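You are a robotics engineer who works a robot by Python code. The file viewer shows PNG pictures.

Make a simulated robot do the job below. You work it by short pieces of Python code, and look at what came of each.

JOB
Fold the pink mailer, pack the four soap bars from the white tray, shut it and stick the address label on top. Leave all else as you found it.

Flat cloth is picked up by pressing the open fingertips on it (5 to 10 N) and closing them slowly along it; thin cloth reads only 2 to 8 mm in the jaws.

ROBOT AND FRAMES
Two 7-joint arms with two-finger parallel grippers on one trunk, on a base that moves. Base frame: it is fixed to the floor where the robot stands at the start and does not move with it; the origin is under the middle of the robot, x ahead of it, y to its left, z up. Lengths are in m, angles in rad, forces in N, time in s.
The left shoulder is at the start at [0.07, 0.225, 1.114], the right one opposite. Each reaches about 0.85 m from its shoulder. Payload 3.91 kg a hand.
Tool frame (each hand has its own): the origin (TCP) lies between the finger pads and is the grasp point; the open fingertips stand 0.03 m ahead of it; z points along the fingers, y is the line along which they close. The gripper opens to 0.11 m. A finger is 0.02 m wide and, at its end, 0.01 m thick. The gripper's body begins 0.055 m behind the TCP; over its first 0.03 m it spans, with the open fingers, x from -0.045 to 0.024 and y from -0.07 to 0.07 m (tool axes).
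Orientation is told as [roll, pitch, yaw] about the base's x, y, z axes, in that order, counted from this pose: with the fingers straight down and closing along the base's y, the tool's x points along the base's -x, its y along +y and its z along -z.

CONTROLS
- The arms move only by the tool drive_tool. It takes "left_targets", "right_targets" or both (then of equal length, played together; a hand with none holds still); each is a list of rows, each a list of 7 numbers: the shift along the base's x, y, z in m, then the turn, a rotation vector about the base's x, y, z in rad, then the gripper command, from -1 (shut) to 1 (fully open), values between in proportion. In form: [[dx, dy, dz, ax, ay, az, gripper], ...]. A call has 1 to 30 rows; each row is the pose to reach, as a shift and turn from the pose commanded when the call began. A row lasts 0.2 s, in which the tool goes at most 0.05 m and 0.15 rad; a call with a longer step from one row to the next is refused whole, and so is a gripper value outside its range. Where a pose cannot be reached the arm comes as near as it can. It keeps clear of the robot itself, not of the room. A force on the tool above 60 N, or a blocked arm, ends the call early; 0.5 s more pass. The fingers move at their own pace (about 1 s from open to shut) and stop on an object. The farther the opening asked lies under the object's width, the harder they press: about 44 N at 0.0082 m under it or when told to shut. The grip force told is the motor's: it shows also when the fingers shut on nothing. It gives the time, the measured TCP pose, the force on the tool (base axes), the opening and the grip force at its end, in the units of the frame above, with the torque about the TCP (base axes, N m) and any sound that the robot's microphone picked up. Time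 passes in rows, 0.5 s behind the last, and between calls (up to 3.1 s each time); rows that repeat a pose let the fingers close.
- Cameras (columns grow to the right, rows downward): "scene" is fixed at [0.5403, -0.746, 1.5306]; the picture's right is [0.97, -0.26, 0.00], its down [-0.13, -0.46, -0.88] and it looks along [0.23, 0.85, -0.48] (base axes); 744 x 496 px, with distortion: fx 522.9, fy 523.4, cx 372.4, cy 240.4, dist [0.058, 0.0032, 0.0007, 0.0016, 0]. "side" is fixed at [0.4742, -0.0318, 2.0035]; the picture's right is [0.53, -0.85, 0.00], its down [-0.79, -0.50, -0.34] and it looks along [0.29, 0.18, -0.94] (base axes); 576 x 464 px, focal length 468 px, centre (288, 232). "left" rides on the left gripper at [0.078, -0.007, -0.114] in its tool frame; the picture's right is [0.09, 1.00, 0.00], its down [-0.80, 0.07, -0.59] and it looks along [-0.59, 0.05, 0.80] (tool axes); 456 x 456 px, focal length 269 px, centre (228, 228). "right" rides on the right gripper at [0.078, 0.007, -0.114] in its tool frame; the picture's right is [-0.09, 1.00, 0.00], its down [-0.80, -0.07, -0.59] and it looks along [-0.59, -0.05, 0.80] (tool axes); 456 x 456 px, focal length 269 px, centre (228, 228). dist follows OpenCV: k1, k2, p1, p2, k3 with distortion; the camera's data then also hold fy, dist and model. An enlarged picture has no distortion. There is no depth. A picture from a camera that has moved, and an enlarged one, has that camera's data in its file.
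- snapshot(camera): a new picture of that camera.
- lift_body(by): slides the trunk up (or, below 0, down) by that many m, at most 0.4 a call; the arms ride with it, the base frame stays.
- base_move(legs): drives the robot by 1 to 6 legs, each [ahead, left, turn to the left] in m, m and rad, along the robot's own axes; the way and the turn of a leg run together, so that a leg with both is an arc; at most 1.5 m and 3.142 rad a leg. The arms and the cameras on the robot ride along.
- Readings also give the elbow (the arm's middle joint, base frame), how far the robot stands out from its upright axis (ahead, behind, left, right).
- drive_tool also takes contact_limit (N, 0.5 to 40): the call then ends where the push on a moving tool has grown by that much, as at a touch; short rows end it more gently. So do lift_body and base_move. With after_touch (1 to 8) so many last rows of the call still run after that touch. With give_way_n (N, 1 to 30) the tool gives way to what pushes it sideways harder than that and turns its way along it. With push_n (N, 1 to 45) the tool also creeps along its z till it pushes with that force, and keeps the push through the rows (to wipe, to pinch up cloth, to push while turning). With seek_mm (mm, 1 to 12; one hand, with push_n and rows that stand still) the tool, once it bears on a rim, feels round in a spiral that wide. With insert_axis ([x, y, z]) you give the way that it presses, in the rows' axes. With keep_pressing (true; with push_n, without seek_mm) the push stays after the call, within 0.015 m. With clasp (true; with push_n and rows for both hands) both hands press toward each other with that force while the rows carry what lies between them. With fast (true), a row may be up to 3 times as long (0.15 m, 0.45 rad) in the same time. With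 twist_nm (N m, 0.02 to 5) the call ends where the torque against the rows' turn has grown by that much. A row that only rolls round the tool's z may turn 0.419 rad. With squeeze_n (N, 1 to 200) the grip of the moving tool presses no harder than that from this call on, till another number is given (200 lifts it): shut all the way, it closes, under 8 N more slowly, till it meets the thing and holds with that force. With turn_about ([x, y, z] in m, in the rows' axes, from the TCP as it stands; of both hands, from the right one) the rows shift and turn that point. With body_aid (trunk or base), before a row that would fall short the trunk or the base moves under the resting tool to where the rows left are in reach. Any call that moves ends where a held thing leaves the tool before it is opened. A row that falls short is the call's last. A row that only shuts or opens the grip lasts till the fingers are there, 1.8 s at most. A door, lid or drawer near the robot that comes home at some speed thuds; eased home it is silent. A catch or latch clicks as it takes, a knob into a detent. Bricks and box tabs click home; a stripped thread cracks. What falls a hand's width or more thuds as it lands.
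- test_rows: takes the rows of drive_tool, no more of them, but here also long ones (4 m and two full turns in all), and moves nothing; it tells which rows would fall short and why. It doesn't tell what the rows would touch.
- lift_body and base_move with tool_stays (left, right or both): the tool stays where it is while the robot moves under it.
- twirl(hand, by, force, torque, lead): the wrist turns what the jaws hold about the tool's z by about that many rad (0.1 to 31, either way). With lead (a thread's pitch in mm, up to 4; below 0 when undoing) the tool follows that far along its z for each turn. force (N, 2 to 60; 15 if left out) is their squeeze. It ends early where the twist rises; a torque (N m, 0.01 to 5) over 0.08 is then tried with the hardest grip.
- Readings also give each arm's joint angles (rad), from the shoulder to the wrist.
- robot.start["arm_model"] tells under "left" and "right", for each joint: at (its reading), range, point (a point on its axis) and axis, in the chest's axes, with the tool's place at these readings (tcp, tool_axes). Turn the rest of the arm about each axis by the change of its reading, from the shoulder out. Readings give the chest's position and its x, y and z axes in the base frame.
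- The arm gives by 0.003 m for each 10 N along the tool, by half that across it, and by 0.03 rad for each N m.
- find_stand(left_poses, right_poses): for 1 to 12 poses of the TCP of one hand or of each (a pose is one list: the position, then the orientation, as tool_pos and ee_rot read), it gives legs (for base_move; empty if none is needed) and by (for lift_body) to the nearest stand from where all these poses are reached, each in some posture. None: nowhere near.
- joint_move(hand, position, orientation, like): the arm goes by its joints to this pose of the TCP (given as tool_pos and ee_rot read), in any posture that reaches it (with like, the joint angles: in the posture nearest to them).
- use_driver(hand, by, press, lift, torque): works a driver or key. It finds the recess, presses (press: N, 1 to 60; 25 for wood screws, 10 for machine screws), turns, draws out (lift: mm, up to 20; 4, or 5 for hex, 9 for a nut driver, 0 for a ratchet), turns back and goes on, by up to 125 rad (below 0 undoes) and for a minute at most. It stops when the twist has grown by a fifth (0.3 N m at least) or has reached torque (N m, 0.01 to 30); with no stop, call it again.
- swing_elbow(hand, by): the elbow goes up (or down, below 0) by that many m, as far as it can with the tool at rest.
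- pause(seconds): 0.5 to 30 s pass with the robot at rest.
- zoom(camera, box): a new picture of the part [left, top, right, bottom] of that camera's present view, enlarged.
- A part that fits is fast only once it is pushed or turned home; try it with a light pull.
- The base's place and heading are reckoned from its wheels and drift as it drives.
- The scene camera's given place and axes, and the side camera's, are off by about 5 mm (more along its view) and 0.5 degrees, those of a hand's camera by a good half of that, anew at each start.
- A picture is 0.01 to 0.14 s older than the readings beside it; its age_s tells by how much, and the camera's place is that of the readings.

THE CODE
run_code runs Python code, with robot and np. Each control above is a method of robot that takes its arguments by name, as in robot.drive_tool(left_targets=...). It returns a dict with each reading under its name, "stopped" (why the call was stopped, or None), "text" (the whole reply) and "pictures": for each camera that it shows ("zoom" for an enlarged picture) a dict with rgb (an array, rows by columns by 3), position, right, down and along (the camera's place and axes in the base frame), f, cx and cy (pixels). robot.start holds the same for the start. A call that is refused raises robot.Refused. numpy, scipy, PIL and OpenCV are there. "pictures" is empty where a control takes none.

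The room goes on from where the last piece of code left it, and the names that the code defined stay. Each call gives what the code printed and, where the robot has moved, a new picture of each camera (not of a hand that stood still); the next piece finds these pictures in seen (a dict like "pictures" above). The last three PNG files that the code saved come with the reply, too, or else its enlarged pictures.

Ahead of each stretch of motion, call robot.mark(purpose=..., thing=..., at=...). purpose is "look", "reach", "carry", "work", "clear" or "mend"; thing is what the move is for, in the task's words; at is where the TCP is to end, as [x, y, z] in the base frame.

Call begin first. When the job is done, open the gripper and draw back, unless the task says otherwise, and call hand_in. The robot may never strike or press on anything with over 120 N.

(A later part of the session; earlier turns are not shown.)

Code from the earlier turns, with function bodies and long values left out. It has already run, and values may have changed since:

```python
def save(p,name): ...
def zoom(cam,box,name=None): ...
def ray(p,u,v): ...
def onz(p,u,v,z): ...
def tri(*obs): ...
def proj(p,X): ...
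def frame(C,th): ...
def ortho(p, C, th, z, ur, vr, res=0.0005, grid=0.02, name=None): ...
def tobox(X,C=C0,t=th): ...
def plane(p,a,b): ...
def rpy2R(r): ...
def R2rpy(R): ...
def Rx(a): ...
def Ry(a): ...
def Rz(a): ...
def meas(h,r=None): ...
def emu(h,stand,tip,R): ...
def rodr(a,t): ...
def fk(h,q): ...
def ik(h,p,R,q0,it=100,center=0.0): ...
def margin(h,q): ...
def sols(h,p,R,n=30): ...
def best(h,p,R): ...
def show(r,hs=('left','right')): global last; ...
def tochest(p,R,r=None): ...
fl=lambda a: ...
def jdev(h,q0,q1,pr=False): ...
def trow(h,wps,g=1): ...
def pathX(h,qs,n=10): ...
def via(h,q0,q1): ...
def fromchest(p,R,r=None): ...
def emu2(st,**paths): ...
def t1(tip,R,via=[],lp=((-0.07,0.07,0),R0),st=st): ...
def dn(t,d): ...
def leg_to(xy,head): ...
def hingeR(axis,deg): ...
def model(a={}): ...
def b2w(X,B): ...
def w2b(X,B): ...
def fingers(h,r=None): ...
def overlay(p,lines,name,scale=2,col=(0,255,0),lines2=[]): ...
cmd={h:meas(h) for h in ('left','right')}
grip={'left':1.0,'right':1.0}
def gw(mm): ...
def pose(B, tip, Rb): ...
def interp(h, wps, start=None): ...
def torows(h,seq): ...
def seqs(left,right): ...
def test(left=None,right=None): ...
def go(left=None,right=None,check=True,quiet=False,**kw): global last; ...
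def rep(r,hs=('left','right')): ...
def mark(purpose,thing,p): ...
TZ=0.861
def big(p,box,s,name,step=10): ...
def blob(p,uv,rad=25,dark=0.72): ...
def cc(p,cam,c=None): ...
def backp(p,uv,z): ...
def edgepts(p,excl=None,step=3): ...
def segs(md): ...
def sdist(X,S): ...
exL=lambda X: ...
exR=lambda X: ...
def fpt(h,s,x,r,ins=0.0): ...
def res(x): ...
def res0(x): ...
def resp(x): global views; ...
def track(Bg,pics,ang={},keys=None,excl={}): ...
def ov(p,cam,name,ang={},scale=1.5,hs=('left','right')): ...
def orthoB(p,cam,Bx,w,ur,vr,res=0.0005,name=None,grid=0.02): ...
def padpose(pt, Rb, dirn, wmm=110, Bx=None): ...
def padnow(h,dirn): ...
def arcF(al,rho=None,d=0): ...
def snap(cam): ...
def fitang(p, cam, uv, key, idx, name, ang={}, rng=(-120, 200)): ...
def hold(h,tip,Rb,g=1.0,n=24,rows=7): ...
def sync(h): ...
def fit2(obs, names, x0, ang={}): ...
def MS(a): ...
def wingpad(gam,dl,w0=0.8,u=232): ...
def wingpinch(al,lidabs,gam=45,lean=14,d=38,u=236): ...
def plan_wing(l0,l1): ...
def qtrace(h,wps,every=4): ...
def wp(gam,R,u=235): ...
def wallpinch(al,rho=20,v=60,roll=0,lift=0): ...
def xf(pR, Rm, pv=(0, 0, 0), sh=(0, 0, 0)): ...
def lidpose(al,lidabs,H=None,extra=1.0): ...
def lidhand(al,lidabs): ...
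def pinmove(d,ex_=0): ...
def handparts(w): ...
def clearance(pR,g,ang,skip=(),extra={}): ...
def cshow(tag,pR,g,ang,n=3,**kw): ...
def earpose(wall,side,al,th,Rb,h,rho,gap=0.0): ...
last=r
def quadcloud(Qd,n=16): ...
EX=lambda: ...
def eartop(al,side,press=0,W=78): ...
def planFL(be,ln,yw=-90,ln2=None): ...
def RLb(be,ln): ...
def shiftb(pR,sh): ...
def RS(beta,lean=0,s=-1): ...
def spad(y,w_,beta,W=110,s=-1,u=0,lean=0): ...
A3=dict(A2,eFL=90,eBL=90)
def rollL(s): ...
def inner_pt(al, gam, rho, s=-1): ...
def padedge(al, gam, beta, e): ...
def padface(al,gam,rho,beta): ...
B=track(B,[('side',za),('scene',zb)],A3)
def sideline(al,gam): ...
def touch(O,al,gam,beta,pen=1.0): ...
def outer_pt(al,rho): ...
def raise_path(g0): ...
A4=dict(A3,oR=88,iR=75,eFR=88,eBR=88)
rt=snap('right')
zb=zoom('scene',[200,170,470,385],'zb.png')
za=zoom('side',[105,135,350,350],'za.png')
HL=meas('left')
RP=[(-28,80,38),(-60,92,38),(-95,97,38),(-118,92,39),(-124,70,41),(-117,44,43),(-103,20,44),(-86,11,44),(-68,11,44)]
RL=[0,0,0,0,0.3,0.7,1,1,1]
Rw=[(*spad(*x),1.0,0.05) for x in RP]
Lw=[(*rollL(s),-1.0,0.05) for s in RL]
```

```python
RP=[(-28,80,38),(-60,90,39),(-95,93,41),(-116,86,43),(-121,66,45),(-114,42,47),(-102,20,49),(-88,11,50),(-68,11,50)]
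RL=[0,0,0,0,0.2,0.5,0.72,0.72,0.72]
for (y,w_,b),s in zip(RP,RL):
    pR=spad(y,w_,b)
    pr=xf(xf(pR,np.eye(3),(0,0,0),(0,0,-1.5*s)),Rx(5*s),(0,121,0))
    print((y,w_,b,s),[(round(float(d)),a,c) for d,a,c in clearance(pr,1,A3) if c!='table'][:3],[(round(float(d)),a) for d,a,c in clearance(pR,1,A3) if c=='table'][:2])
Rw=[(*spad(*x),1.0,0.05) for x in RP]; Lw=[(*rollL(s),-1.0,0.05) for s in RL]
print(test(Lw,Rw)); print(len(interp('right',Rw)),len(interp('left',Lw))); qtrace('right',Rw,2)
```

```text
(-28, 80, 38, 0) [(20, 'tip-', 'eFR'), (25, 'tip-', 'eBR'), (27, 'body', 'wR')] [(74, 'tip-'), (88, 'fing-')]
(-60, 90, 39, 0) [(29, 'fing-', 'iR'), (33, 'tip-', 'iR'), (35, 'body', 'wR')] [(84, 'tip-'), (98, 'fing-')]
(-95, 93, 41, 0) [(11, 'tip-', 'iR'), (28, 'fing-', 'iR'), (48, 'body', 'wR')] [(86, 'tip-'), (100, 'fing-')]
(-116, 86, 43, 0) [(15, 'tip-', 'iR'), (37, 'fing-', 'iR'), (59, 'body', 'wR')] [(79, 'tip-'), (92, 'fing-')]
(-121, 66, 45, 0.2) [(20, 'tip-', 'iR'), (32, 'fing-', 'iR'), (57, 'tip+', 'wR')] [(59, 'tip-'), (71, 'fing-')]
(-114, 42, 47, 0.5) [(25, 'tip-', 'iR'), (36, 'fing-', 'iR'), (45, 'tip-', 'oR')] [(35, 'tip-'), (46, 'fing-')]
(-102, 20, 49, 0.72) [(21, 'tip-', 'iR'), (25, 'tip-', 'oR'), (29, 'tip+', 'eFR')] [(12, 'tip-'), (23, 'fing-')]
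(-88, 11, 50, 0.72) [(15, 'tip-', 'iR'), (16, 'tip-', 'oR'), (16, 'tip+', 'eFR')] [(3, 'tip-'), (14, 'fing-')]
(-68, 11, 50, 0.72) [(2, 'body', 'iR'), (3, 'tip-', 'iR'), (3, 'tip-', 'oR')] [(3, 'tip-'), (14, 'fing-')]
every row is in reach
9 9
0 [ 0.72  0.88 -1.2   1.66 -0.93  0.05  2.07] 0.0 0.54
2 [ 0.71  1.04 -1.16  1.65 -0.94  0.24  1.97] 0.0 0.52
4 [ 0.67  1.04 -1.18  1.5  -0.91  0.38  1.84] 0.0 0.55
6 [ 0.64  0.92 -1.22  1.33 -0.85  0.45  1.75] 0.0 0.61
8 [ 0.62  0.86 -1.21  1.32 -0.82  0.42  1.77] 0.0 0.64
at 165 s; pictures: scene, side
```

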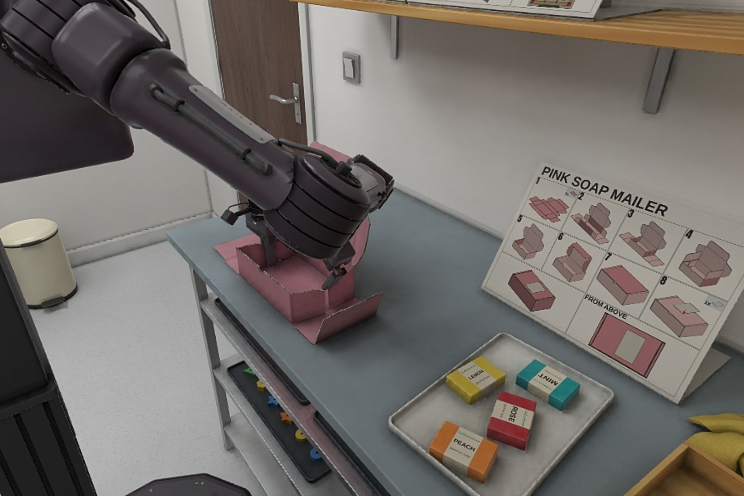

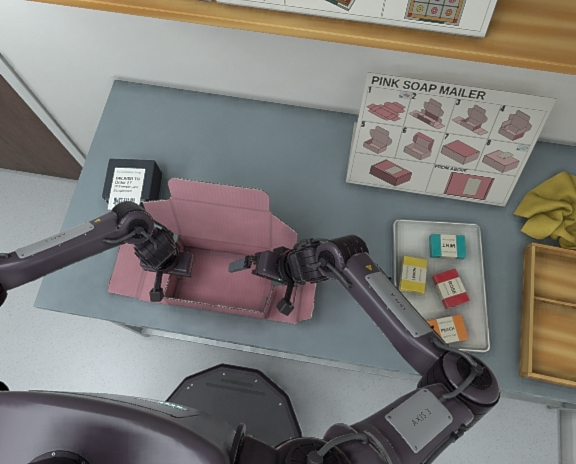

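```python
RP=[(-28,80,38),(-60,91,39),(-95,95,41),(-117,87,43),(-122,66,45),(-114,42,47),(-102,22,49),(-93,14,50),(-88,12,50)]
RL=[0,0,0,0,0.2,0.45,0.65,0.75,0.75]
Rw=[(*spad(*x),1.0,0.05) for x in RP]; Lw=[(*rollL(s),-1.0,0.05) for s in RL]
mark('mend','right side wall of the mailer',Rw[-1][0])
r=go(Lw,Rw)
print(padnow('right',(0,1,0)).round(1))
zb=zoom('scene',[270,240,420,360],'zb.png')
c=cc(zb,'scene')
for a in (0,1,2,3,4,5):
    P=np.array([Rx(-a)@(np.array([u,-198.,0])-[0,121,0])+[0,121,0] for u in (-78,78)])
    print(a,P[0,2].round(1),proj(c,b2w(P,B)).round(0).tolist())
```

```text
t=167.6 stopped: None
  left tip [ -0.9 116.3   4. ] rpy [-3.6 -0.2 -0.3] F [0.9 0.1 1.7] T [ 0.17 -0.15 -0.01] w 0.0026 g 44.3 q [ 0.7   0.58 -1.27  1.42 -1.13 -0.6   2.14]
  right tip [   1.8 -173.6   54.3] rpy [49.6 -0.1  0. ] F [-0.2  0.2 -0.5] T [ 0.02 -0.01 -0.01] w 0.1079 g 0.1 q [ 0.63  0.9  -1.23  1.33 -0.82  0.45  1.76]
  > left joints allow a turn about the tool's z of: [5.76, -3.491]
  > right joints allow a turn about the tool's z of: [1.571, -5.411]
  > stops so far: 1, the hardest at 73 N
[   1.9 -208.6   13.3]
0 0.0 [[244.0, 439.0], [506.0, 310.0]]
1 5.6 [[243.0, 429.0], [506.0, 301.0]]
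2 11.1 [[242.0, 420.0], [506.0, 291.0]]
3 16.7 [[241.0, 410.0], [506.0, 282.0]]
4 22.3 [[240.0, 400.0], [505.0, 273.0]]
5 27.8 [[239.0, 390.0], [505.0, 263.0]]
at 168 s; pictures: scene, right, left, side, zb.png
```

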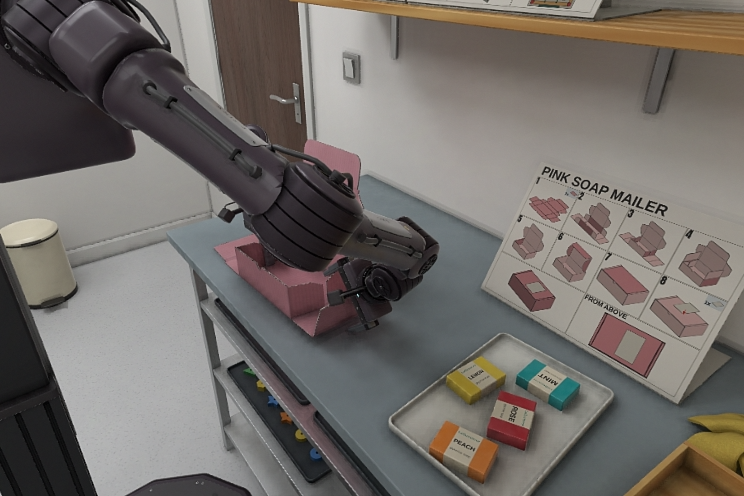

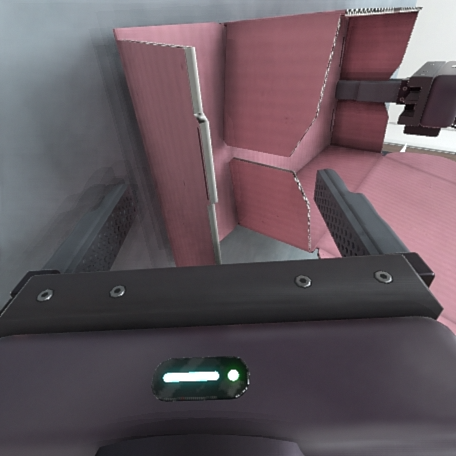

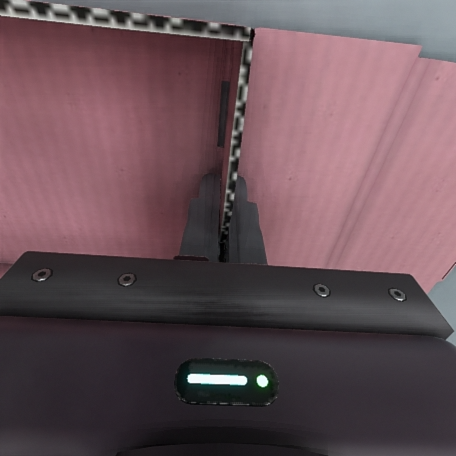

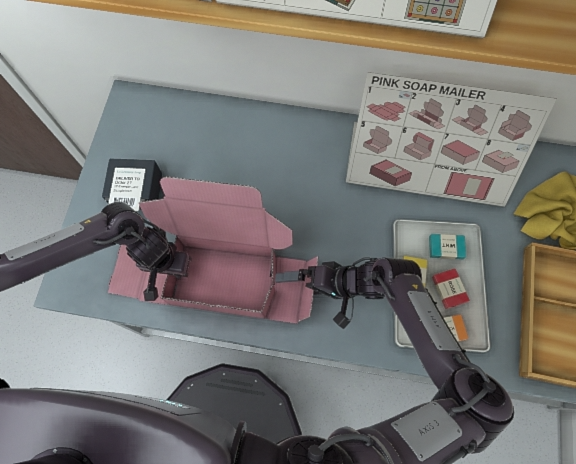

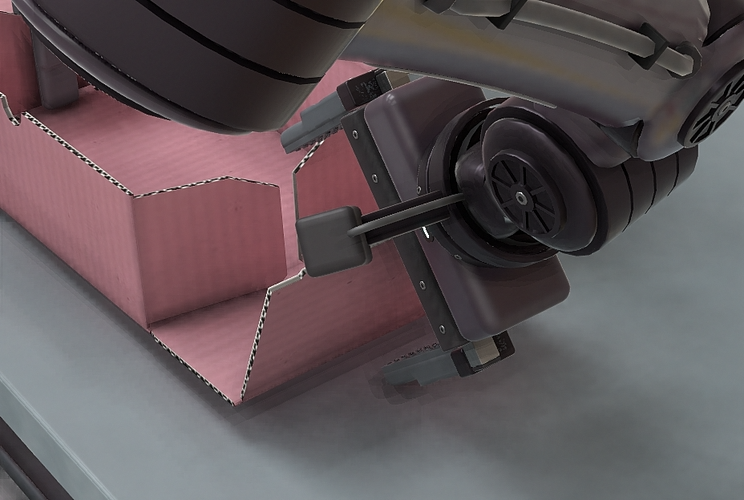

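```python
g0=71
def raise2(g0):
    return [(al,be,touch(outer_pt(al,rho),al,g0,be)) for al,be,rho in [(16,50,66),(25,49,65),(36,47,64),(48,45,63),(59,43,62),(69,41,62),(78,39,62),(84,38,62),(88,38,62)]]
RP2=raise2(g0)
for al,be,O in RP2:
    A=dict(A3,oR=al,iR=g0); print(al,be,O.round(1),[(round(float(d)),a,c) for d,a,c in clearance(spad(O[0],O[1],be),1,A) if a not in('tip-','fing-')][:3])
Rw=[(*spad(-80,10,50),1.0,0.05),(*spad(-70,10,50),1.0,0.05),(*spad(-64,12,50),1.0,0.05)]+[(*spad(O[0],O[1],be),1.0,0.05) for al,be,O in RP2[:3]]
Lw=[(*rollL(s),-1.0,0.05) for s in (0.8,0.8,0.7,0.4,0.1,0)]
mark('work','right side wall of the mailer',Rw[-1][0])
r=go(Lw,Rw)
print(padnow('right',(0,1,0)).round(1))
zb=zoom('scene',[270,240,420,360],'zb.png'); ov(zb,'scene','o1.png',dict(A3,oR=36,iR=71),scale=1.3)
```

```text
16 50 [-65.8  15.9] [(16, 'body', 'iR'), (25, 'body', 'wR'), (35, 'tip+', 'eBR')]
25 49 [-60.9  26.1] [(23, 'body', 'iR'), (25, 'body', 'wR'), (44, 'mount-', 'iR')]
36 47 [-53.   37.6] [(25, 'body', 'wR'), (33, 'body', 'iR'), (39, 'fing+', 'iR')]
48 45 [-42.6  48. ] [(24, 'body', 'wR'), (33, 'fing+', 'iR'), (36, 'tip+', 'iR')]
59 43 [-32.5  54.6] [(23, 'body', 'wR'), (28, 'fing+', 'iR'), (28, 'tip+', 'iR')]
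69 41 [-22.9  59.5] [(23, 'body', 'wR'), (25, 'tip+', 'iR'), (26, 'fing+', 'iR')]
78 39 [-13.6  62.5] [(23, 'body', 'wR'), (24, 'tip+', 'iR'), (29, 'fing+', 'iR')]
84 38 [-7.2 63.6] [(23, 'body', 'wR'), (24, 'tip+', 'iR'), (34, 'fing+', 'iR')]
88 38 [-2.9 64. ] [(22, 'body', 'wR'), (26, 'tip+', 'iR'), (35, 'flange', 'wR')]
t=169.4 stopped: None
  left tip [ -0.1 113.5   4.7] rpy [-2.3 -0.5 -0.3] F [-0.4  3.6 10.6] T [-1.06 -0.07 -0.06] w 0.003 g 43.9 q [ 0.7   0.56 -1.27  1.41 -1.15 -0.62  2.17]
  right tip [   1.5 -138.8   76.7] rpy [46.3  0.1 -0.2] F [ 0.  -5.4 -3.2] T [-0.16  0.07 -0.02] w 0.1087 g 2.6 q [ 0.63  0.9  -1.19  1.48 -0.83  0.28  1.87]
  > left joints allow a turn about the tool's z of: [5.934, -3.491]
  > right joints allow a turn about the tool's z of: [1.222, -5.411]
  > stops so far: 1, the hardest at 73 N
[   1.3 -176.4   37.4]
at 169 s; pictures: scene, right, side, zb.png, o1.png
```

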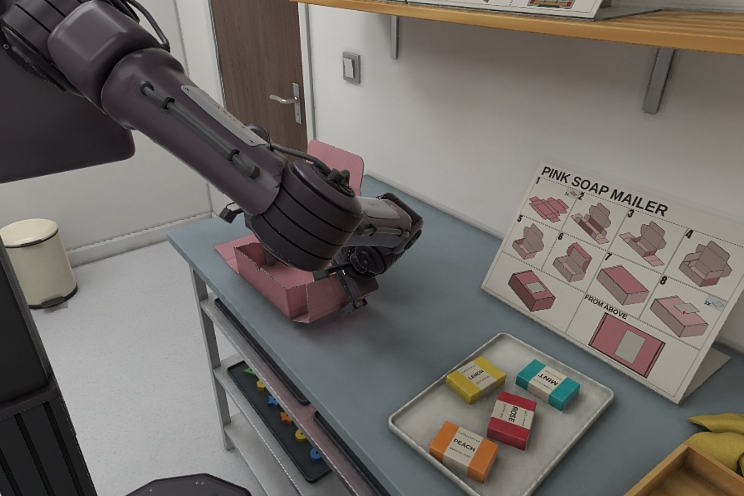

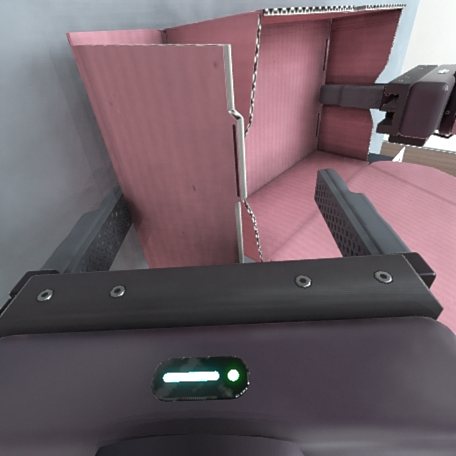

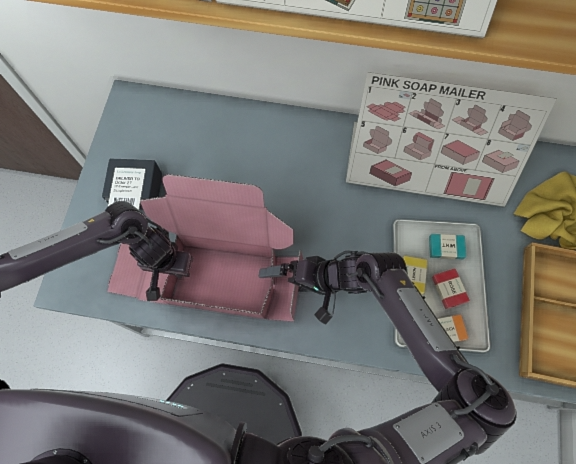

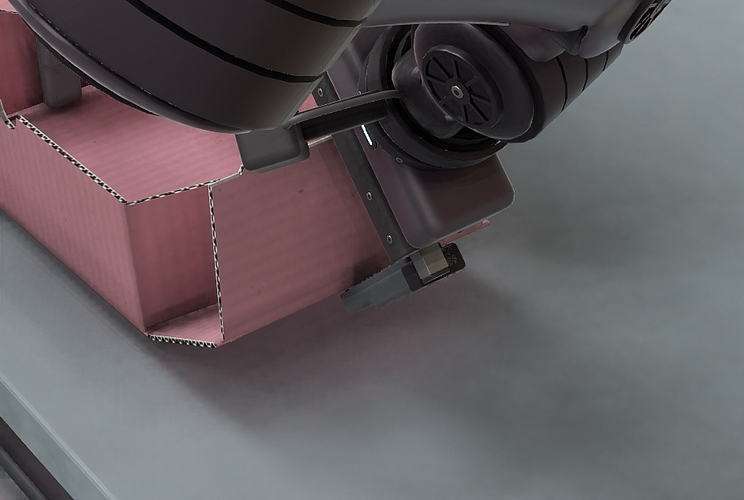

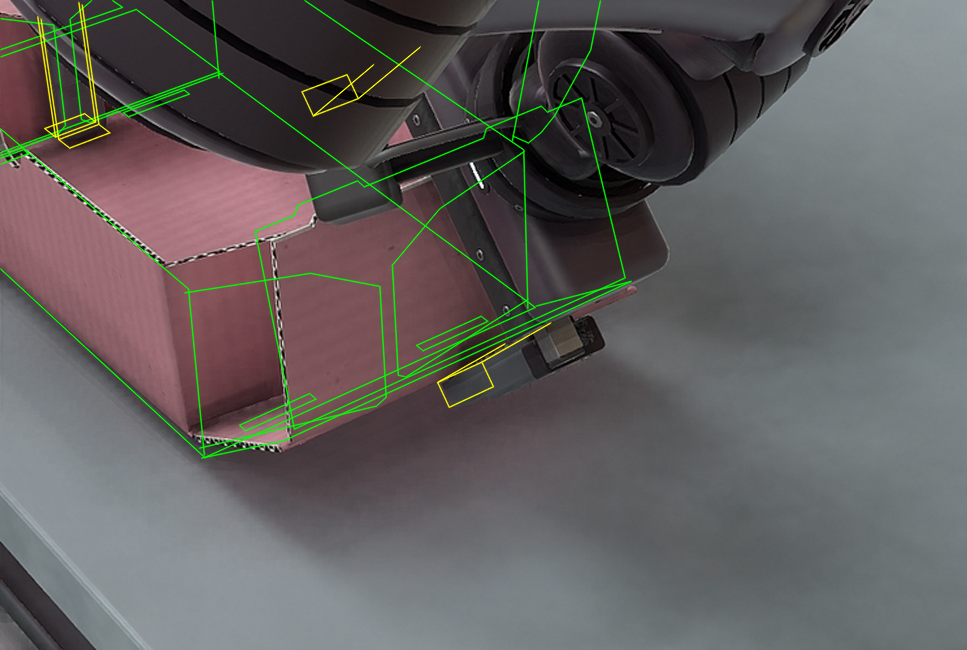

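```python
za=zoom('side',[105,175,345,345],'za.png'); ov(za,'side','o2.png',dict(A3,oR=36,iR=71),scale=1.9)
zb=zoom('scene',[200,200,400,345]); ov(zb,'scene','o1.png',dict(A3,oR=36,iR=71),scale=1.5)
zr=zoom('right',[150,0,420,270],'zr.png')
```

```text
at 169 s; pictures: o2.png, o1.png, zr.png
```

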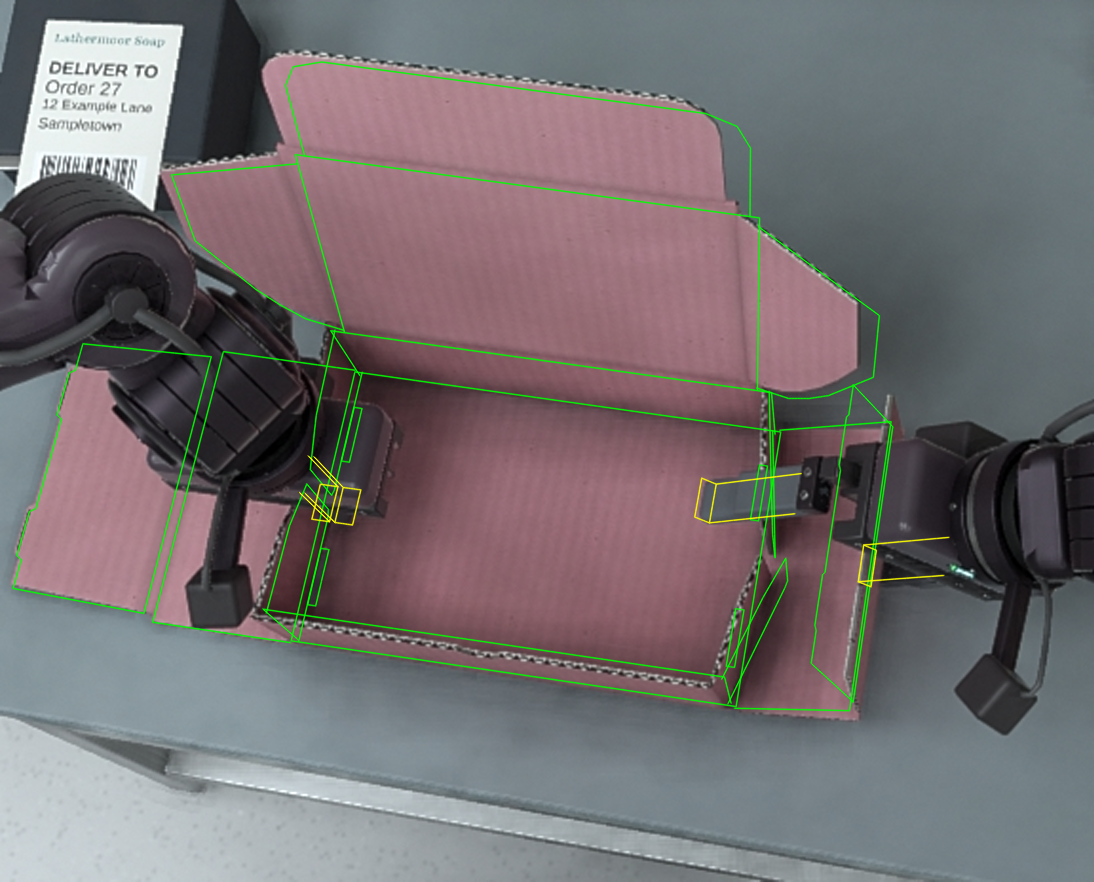

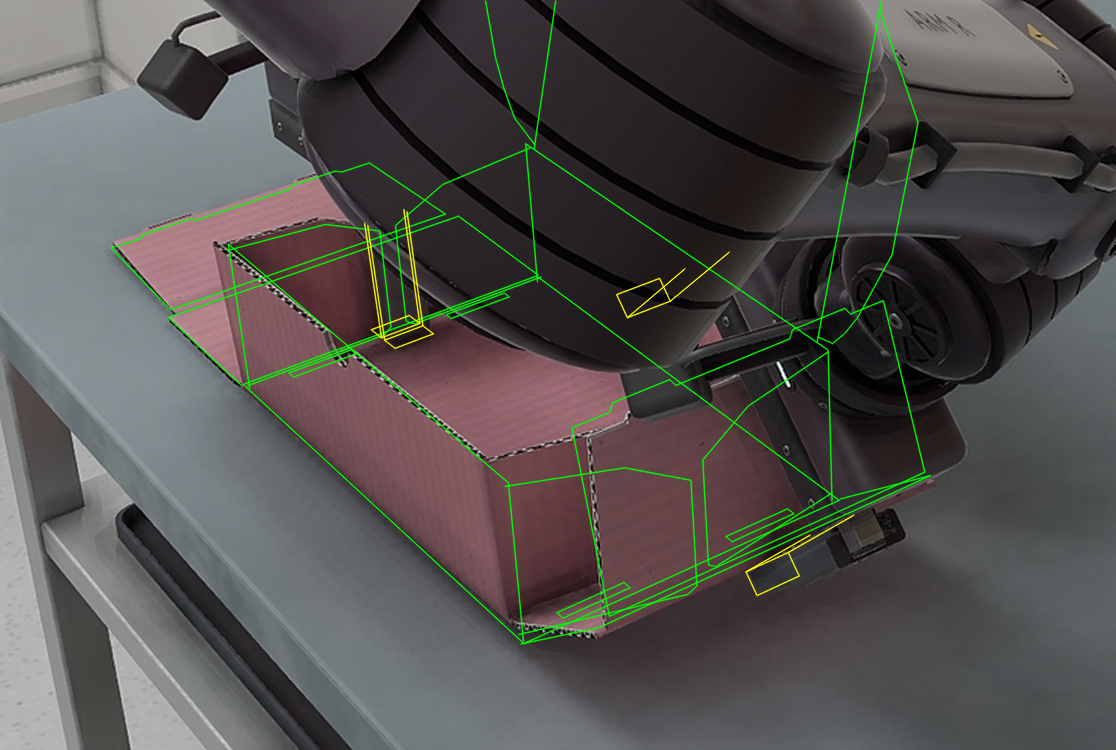

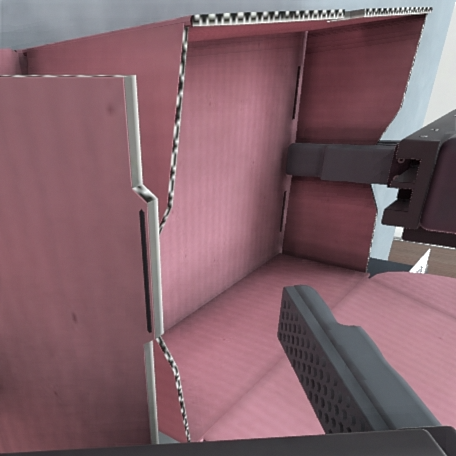

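```python
HLp=xf(HL,Rx(1.3),(0,118,2),(0,0,-2.0))
mark('work','left end of the mailer (hold down)',HLp[0])
r=go(left=[(*HLp,-1.0)]*5,push_n=22,keep_pressing=True)
Rw=[(*spad(O[0],O[1],be),1.0,0.012) for al,be,O in RP2[3:6]]
mark('work','right side wall of the mailer',Rw[-1][0])
r=go(right=Rw)
print(padnow('right',(0,1,0)).round(1))
zb=zoom('scene',[200,200,400,345]); ov(zb,'scene','o1.png',dict(A3,oR=69,iR=71,eFR=88,eBR=88),scale=1.5)
za=zoom('side',[105,175,345,345]); ov(za,'side','o2.png',dict(A3,oR=69,iR=71,eFR=88,eBR=88),scale=1.9)
```

```text
t=170.5 stopped: None
  left tip [  0.2 112.2   4.1] rpy [-1.2 -0.2 -0.1] F [-3.2  2.7 21.1] T [-1.23  0.11 -0.04] w 0.0028 g 44.0 q [ 0.71  0.54 -1.27  1.39 -1.17 -0.64  2.18]
  right tip [   0.9 -138.    76.7] rpy [46.5 -0.3  0.2] F [ 0.6 -2.7 -5.4] T [ 0.01 -0.05  0.  ] w 0.1086 g 2.5 q [ 0.63  0.9  -1.19  1.48 -0.83  0.29  1.87]
  > left joints allow a turn about the tool's z of: [5.934, -3.491]
  > stops so far: 1, the hardest at 73 N
t=172.0 stopped: None
  left tip [  0.3 112.4   4. ] rpy [ 0.3 -0.2 -0.1] F [-2.1  0.4 20.9] T [-0.52  0.06 -0.02] w 0.0026 g 44.4 q [ 0.72  0.52 -1.28  1.38 -1.19 -0.66  2.2 ]
  right tip [   1.9 -103.    96.1] rpy [40.6  0.1 -0.2] F [ 1.2 -1.8 -2. ] T [-0.06 -0.02 -0.02] w 0.108 g 0.4 q [ 0.67  0.86 -1.18  1.6  -0.88  0.09  2.  ]
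  > right joints allow a turn about the tool's z of: [1.047, -5.585]
  > stops so far: 1, the hardest at 73 N
[   1.7 -144.    61. ]
at 172 s; pictures: scene, right, side, o1.png, o2.png
```

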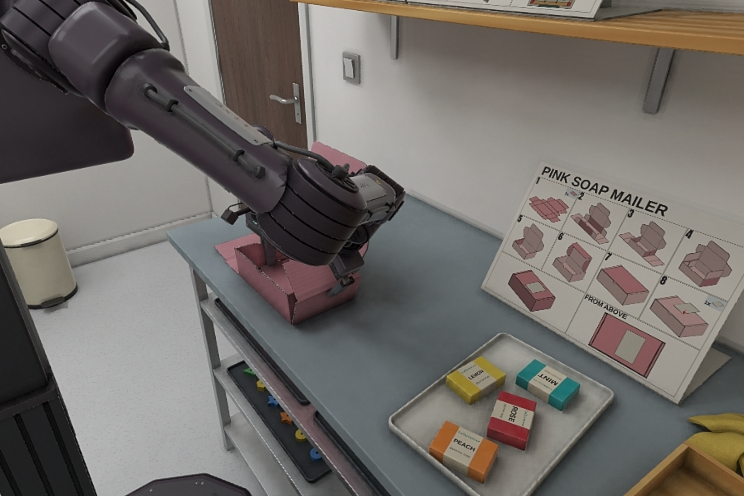

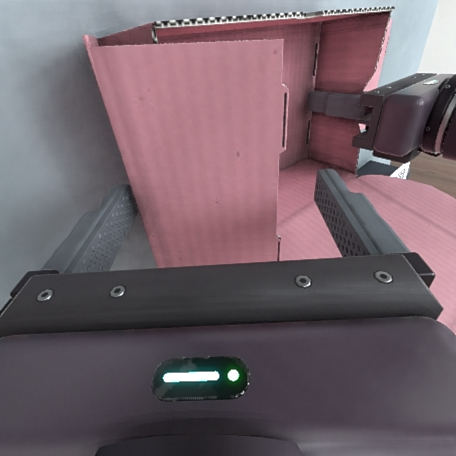

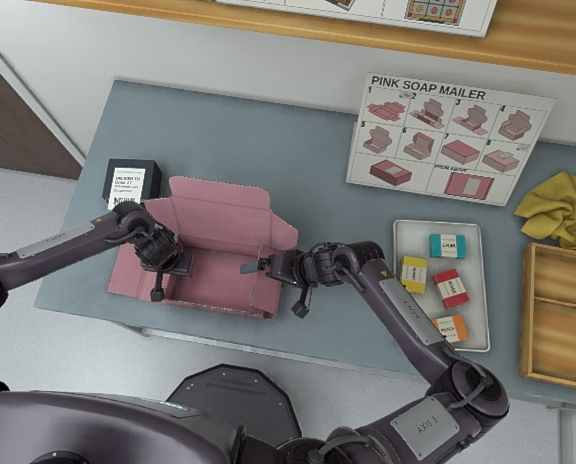

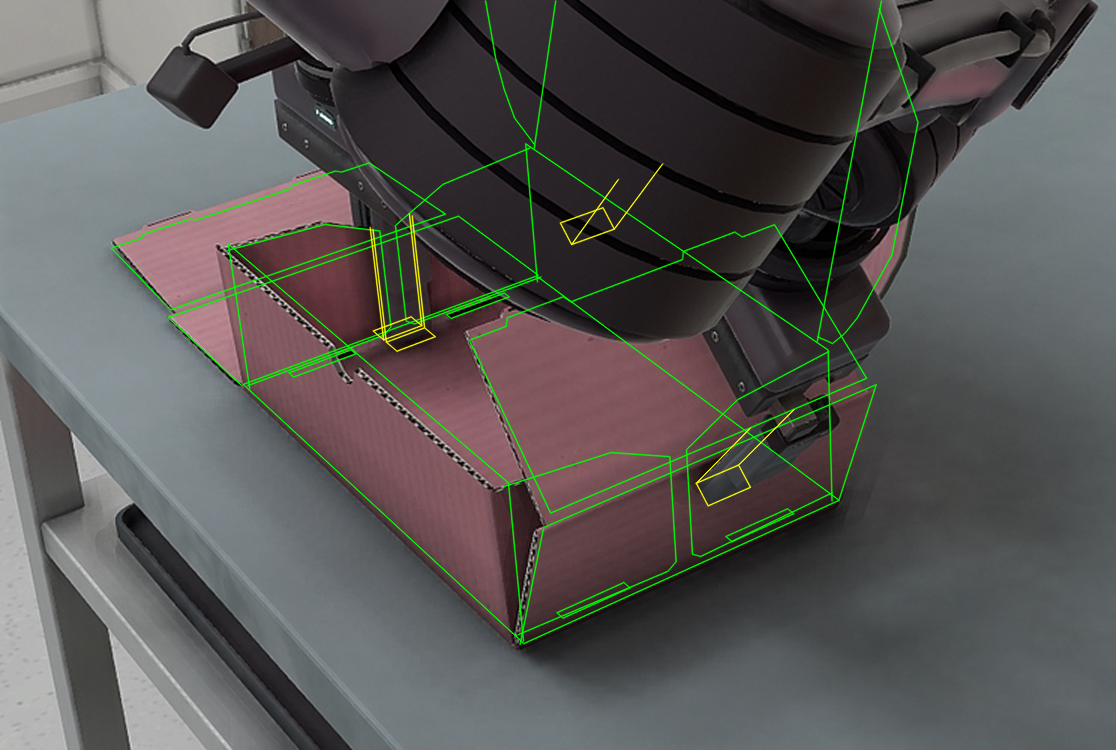

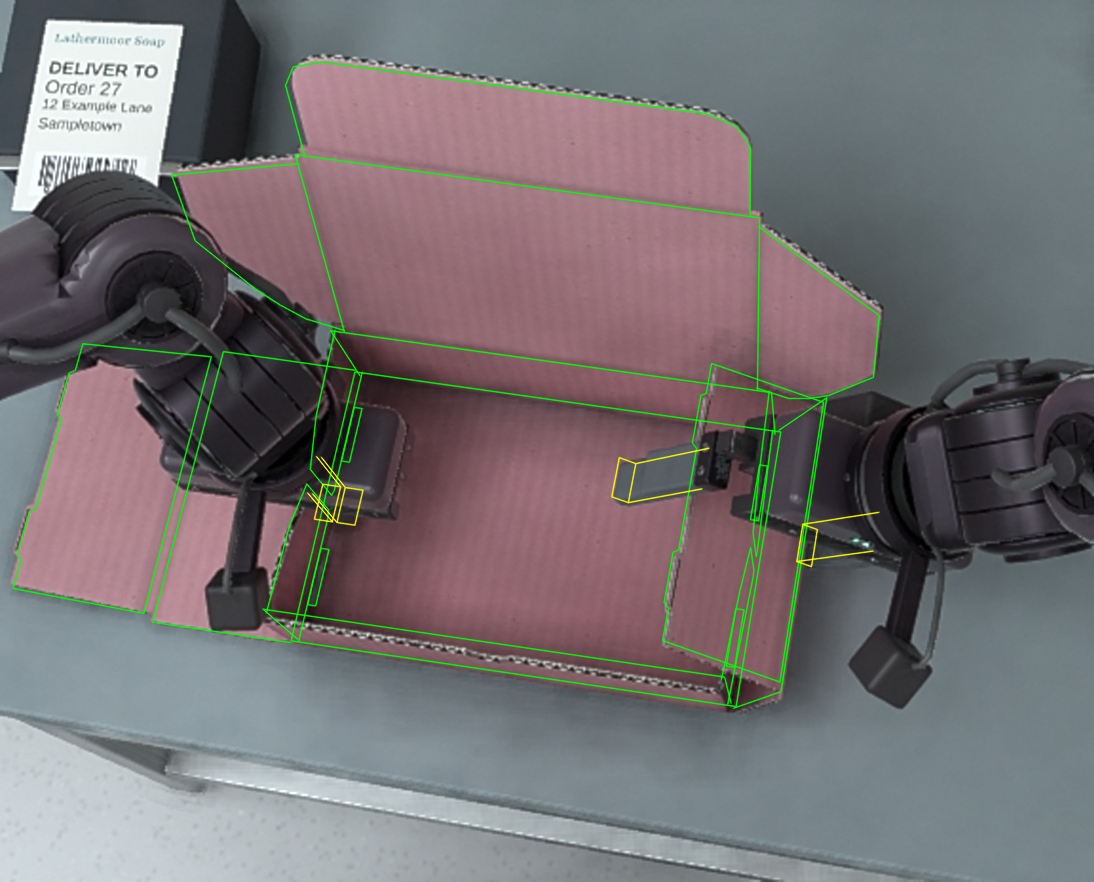

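```python
A3['F']=86
def gam_for(O,be,W,al=89):
    b=np.radians(be); n=np.array([np.cos(b),np.sin(b)]); T=np.array(O)+W*n
    best=None
    for g in np.arange(60,181,1.0):
        P=np.array([inner_pt(al,g,r_) for r_ in (0,73.5)]); d=P[1]-P[0]; d/=np.linalg.norm(d); nn=np.array([-d[1],d[0]])
        s=min((T-P[0])@nn,(T+10*n-P[0])@nn)
        if s>=0: return g,round(float((T-P[0])@d))
    return 180,0
SW=[((-13.6,62.5),39,100),((-7.2,63.6),38,90),((-3.2,63.5),36,80),((-2.5,63),30,72),((-2.5,62),22,66),((-2.5,61),14,62),((-2.5,59.5),7,62),((-2.5,57),0,58),
    ((-2.5,49),0,54),((-2.5,41),0,49),((-2.5,34),0,42),((-2.5,28),0,34),((-2.5,24),0,26),((-2,22),0,18)]
for O,be,W in SW:
    g,rho=gam_for(O,be,W); pR=spad(O[0],O[1],be,W)
    print(O,be,W,'gamma',g,'rho',rho,[(round(float(d)),a,c) for d,a,c in clearance(pR,gw(W),dict(A3,oR=89,iR=max(g,71),eFR=89,eBR=89)) if a[:3] not in('tip','fin') or c in('F','B','lid','wR')][:3])
Rw=[(*spad(O[0],O[1],be,W),gw(W),0.05) for O,be,W in SW]
print(test(right=Rw),len(interp('right',Rw))); qtrace('right',Rw,3)
```

```text
(-13.6, 62.5) 39 100 gamma 60.0 rho 76 [(23, 'body', 'wR'), (37, 'flange', 'wR'), (52, 'wrist', 'wR')]
(-7.2, 63.6) 38 90 gamma 62.0 rho 72 [(23, 'body', 'wR'), (35, 'flange', 'wR'), (49, 'wrist', 'wR')]
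(-3.2, 63.5) 36 80 gamma 68.0 rho 66 [(22, 'body', 'wR'), (34, 'flange', 'wR'), (46, 'wrist', 'wR')]
(-2.5, 63) 30 72 gamma 77.0 rho 60 [(22, 'body', 'wR'), (33, 'flange', 'wR'), (42, 'wrist', 'wR')]
(-2.5, 62) 22 66 gamma 88.0 rho 56 [(22, 'body', 'wR'), (33, 'flange', 'wR'), (40, 'wrist', 'wR')]
(-2.5, 61) 14 62 gamma 99.0 rho 55 [(22, 'body', 'wR'), (34, 'flange', 'wR'), (39, 'wrist', 'wR')]
(-2.5, 59.5) 7 62 gamma 107.0 rho 57 [(24, 'body', 'wR'), (40, 'flange', 'wR'), (41, 'wrist', 'wR')]
(-2.5, 57) 0 58 gamma 118.0 rho 57 [(27, 'body', 'wR'), (45, 'wrist', 'wR'), (45, 'flange', 'wR')]
(-2.5, 49) 0 54 gamma 126.0 rho 57 [(24, 'body', 'wR'), (38, 'mount-', 'iR'), (39, 'wrist', 'wR')]
(-2.5, 41) 0 49 gamma 136.0 rho 57 [(23, 'body', 'wR'), (30, 'mount-', 'iR'), (32, 'mount-', 'oR')]
(-2.5, 34) 0 42 gamma 145.0 rho 57 [(22, 'body', 'wR'), (24, 'mount-', 'iR'), (25, 'mount-', 'oR')]
(-2.5, 28) 0 34 gamma 155.0 rho 58 [(19, 'mount-', 'iR'), (19, 'mount-', 'oR'), (22, 'body', 'wR')]
(-2.5, 24) 0 26 gamma 164.0 rho 58 [(15, 'mount-', 'oR'), (16, 'mount-', 'iR'), (22, 'body', 'wR')]
(-2, 22) 0 18 gamma 172.0 rho 57 [(13, 'mount-', 'oR'), (14, 'mount-', 'iR'), (17, 'mount+', 'iR')]
every row is in reach 14
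0 [ 0.68  0.83 -1.19  1.6  -0.9   0.04  2.02] 0.0 0.57
3 [ 0.73  0.76 -1.23  1.6  -0.97 -0.14  2.09] 0.0 0.49
6 [ 0.86  0.52 -1.35  1.51 -1.24 -0.5   2.35] 0.0 0.23
9 [ 0.89  0.43 -1.43  1.4  -1.27 -0.57  2.39] 0.0 0.19
12 [ 0.86  0.45 -1.43  1.37 -1.22 -0.58  2.33] 0.0 0.25
at 172 s; pictures: scene, side
```

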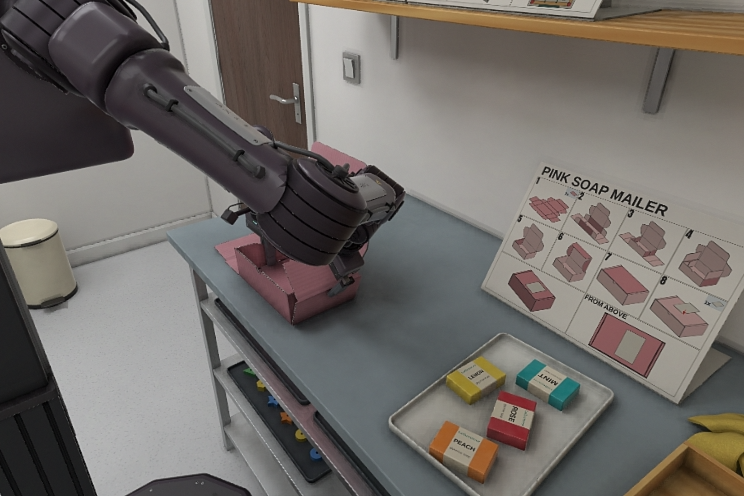

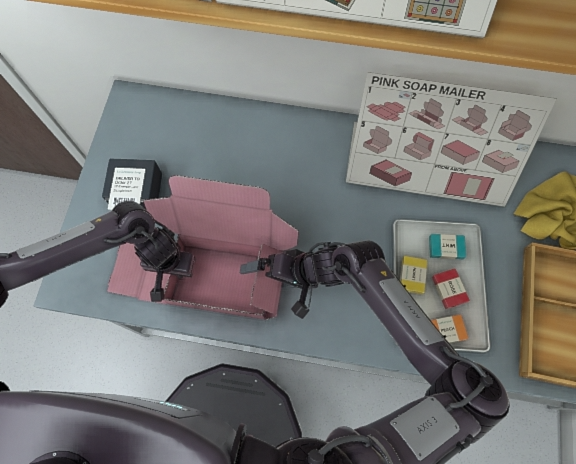

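```python
Ws=[95,85,76,69,65,61.5,61.5,58]
Rw=[(*spad(O[0],O[1],be,W),gw(Wc),0.05) for (O,be,W),Wc in zip(SW[:8],Ws)]
mark('work','right side wall of the mailer',Rw[-1][0])
r=go(right=Rw)
print(padnow('right',(0,1,0)).round(1))
A=dict(A3,oR=89,iR=118,eFR=89,eBR=89)
zb=zoom('scene',[200,200,400,345]); ov(zb,'scene','o1.png',A,scale=1.5)
za=zoom('side',[105,175,345,345]); ov(za,'side','o2.png',A,scale=1.9)
```

```text
t=174.0 stopped: None
  left tip [  0.4 112.9   3.9] rpy [ 0.3 -0.2 -0.1] F [-1.8  0.  20.3] T [-0.39  0.14 -0.03] w 0.0026 g 43.8 q [ 0.72  0.52 -1.28  1.37 -1.19 -0.66  2.2 ]
  right tip [ -0.2 -92.1  59.9] rpy [-0.3  0.2 -0.1] F [-1.  -0.1  1.5] T [0.01 0.06 0.  ] w 0.0579 g 1.1 q [ 0.91  0.43 -1.41  1.44 -1.34 -0.57  2.46]
  > right joints allow a turn about the tool's z of: [0.524, -5.934]
  > stops so far: 1, the hardest at 73 N
[  -0.2 -121.    60.1]
at 174 s; pictures: scene, right, side, o1.png, o2.png
```

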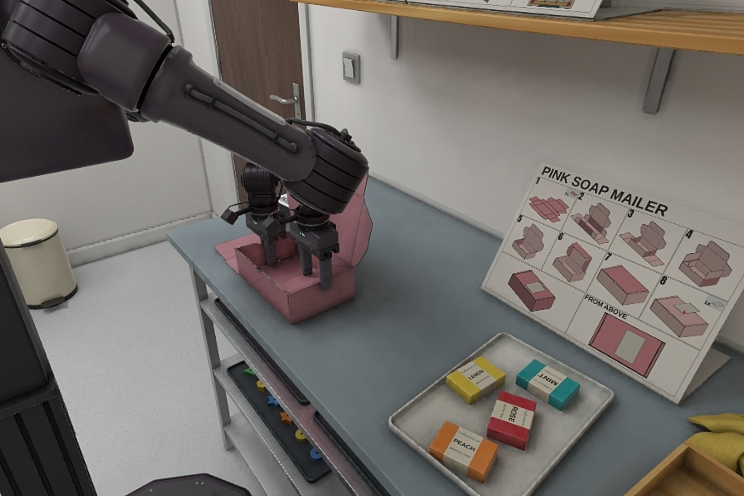

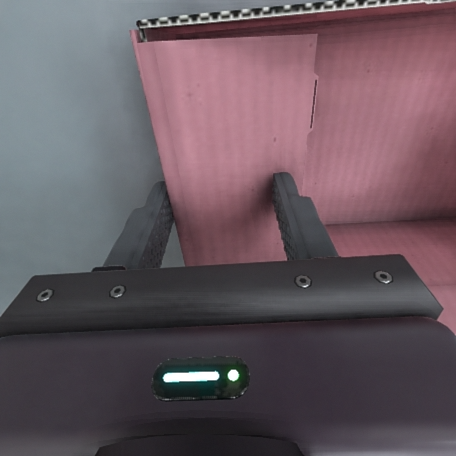

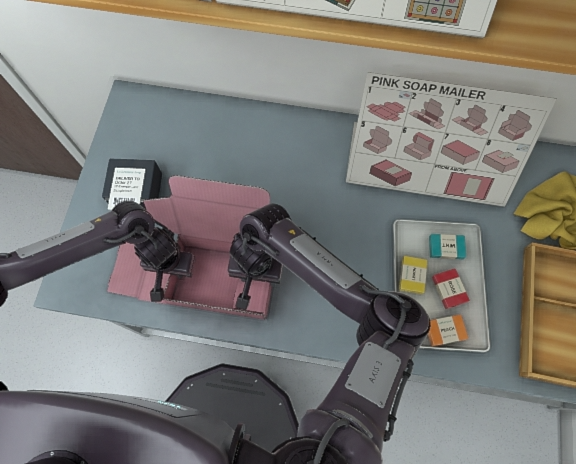

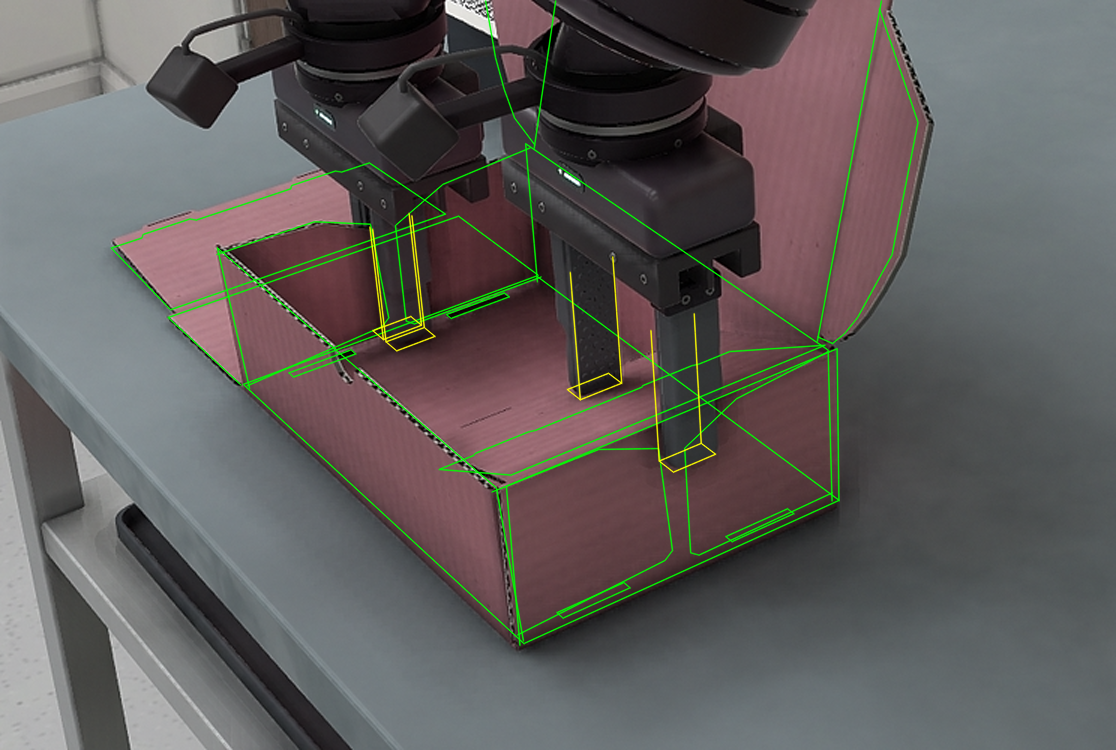

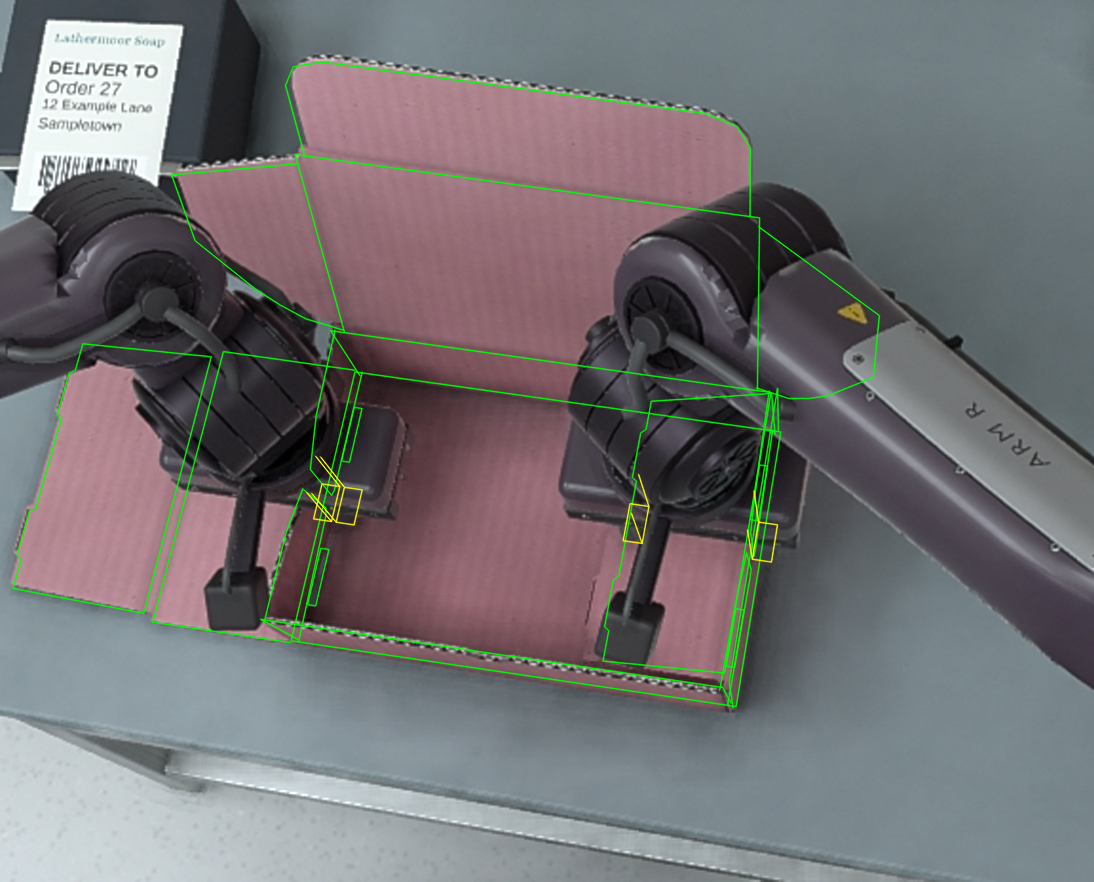

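```python
S2=[((-3.5,49),54,51.5),((-3.5,41),49,45.5),((-3.5,34),42,38),((-3.5,28),34,30),((-3.5,24),26,22),((-3,22),18,14),((-2.5,21),9,0),((-2.5,21),9,0),((-2.5,21),9,0)]
Rw=[(*spad(O[0],O[1],0,W),gw(Wc),0.05) for O,W,Wc in S2]
mark('work','right inner wall of the mailer',Rw[-1][0])
r=go(right=Rw)
print(padnow('right',(0,1,0)).round(1))
A=dict(A3,oR=90,iR=180,eFR=90,eBR=90)
zb=zoom('scene',[200,200,400,345]); ov(zb,'scene','o1.png',A,scale=1.5)
zr=zoom('right',[130,20,330,220],'zr.png')
```

```text
t=176.0 stopped: None
  left tip [  0.5 113.4   3.8] rpy [ 0.2 -0.5 -0.1] F [-1.4  0.2 23. ] T [-0.39  0.26 -0.04] w 0.0026 g 43.6 q [ 0.72  0.51 -1.28  1.36 -1.19 -0.66  2.19]
  right tip [   1.8 -111.2   31.3] rpy [ 1.5 -0.1 -0.2] F [-0.2  2.5 21. ] T [0.77 0.16 0.06] w 0.019 g 43.9 q [ 0.86  0.48 -1.42  1.41 -1.21 -0.55  2.32]
  > right joints allow a turn about the tool's z of: [3.665, -5.934]
  > stops so far: 1, the hardest at 73 N
[   1.7 -120.6   31.1]
at 176 s; pictures: scene, right, side, o1.png, zr.png
```

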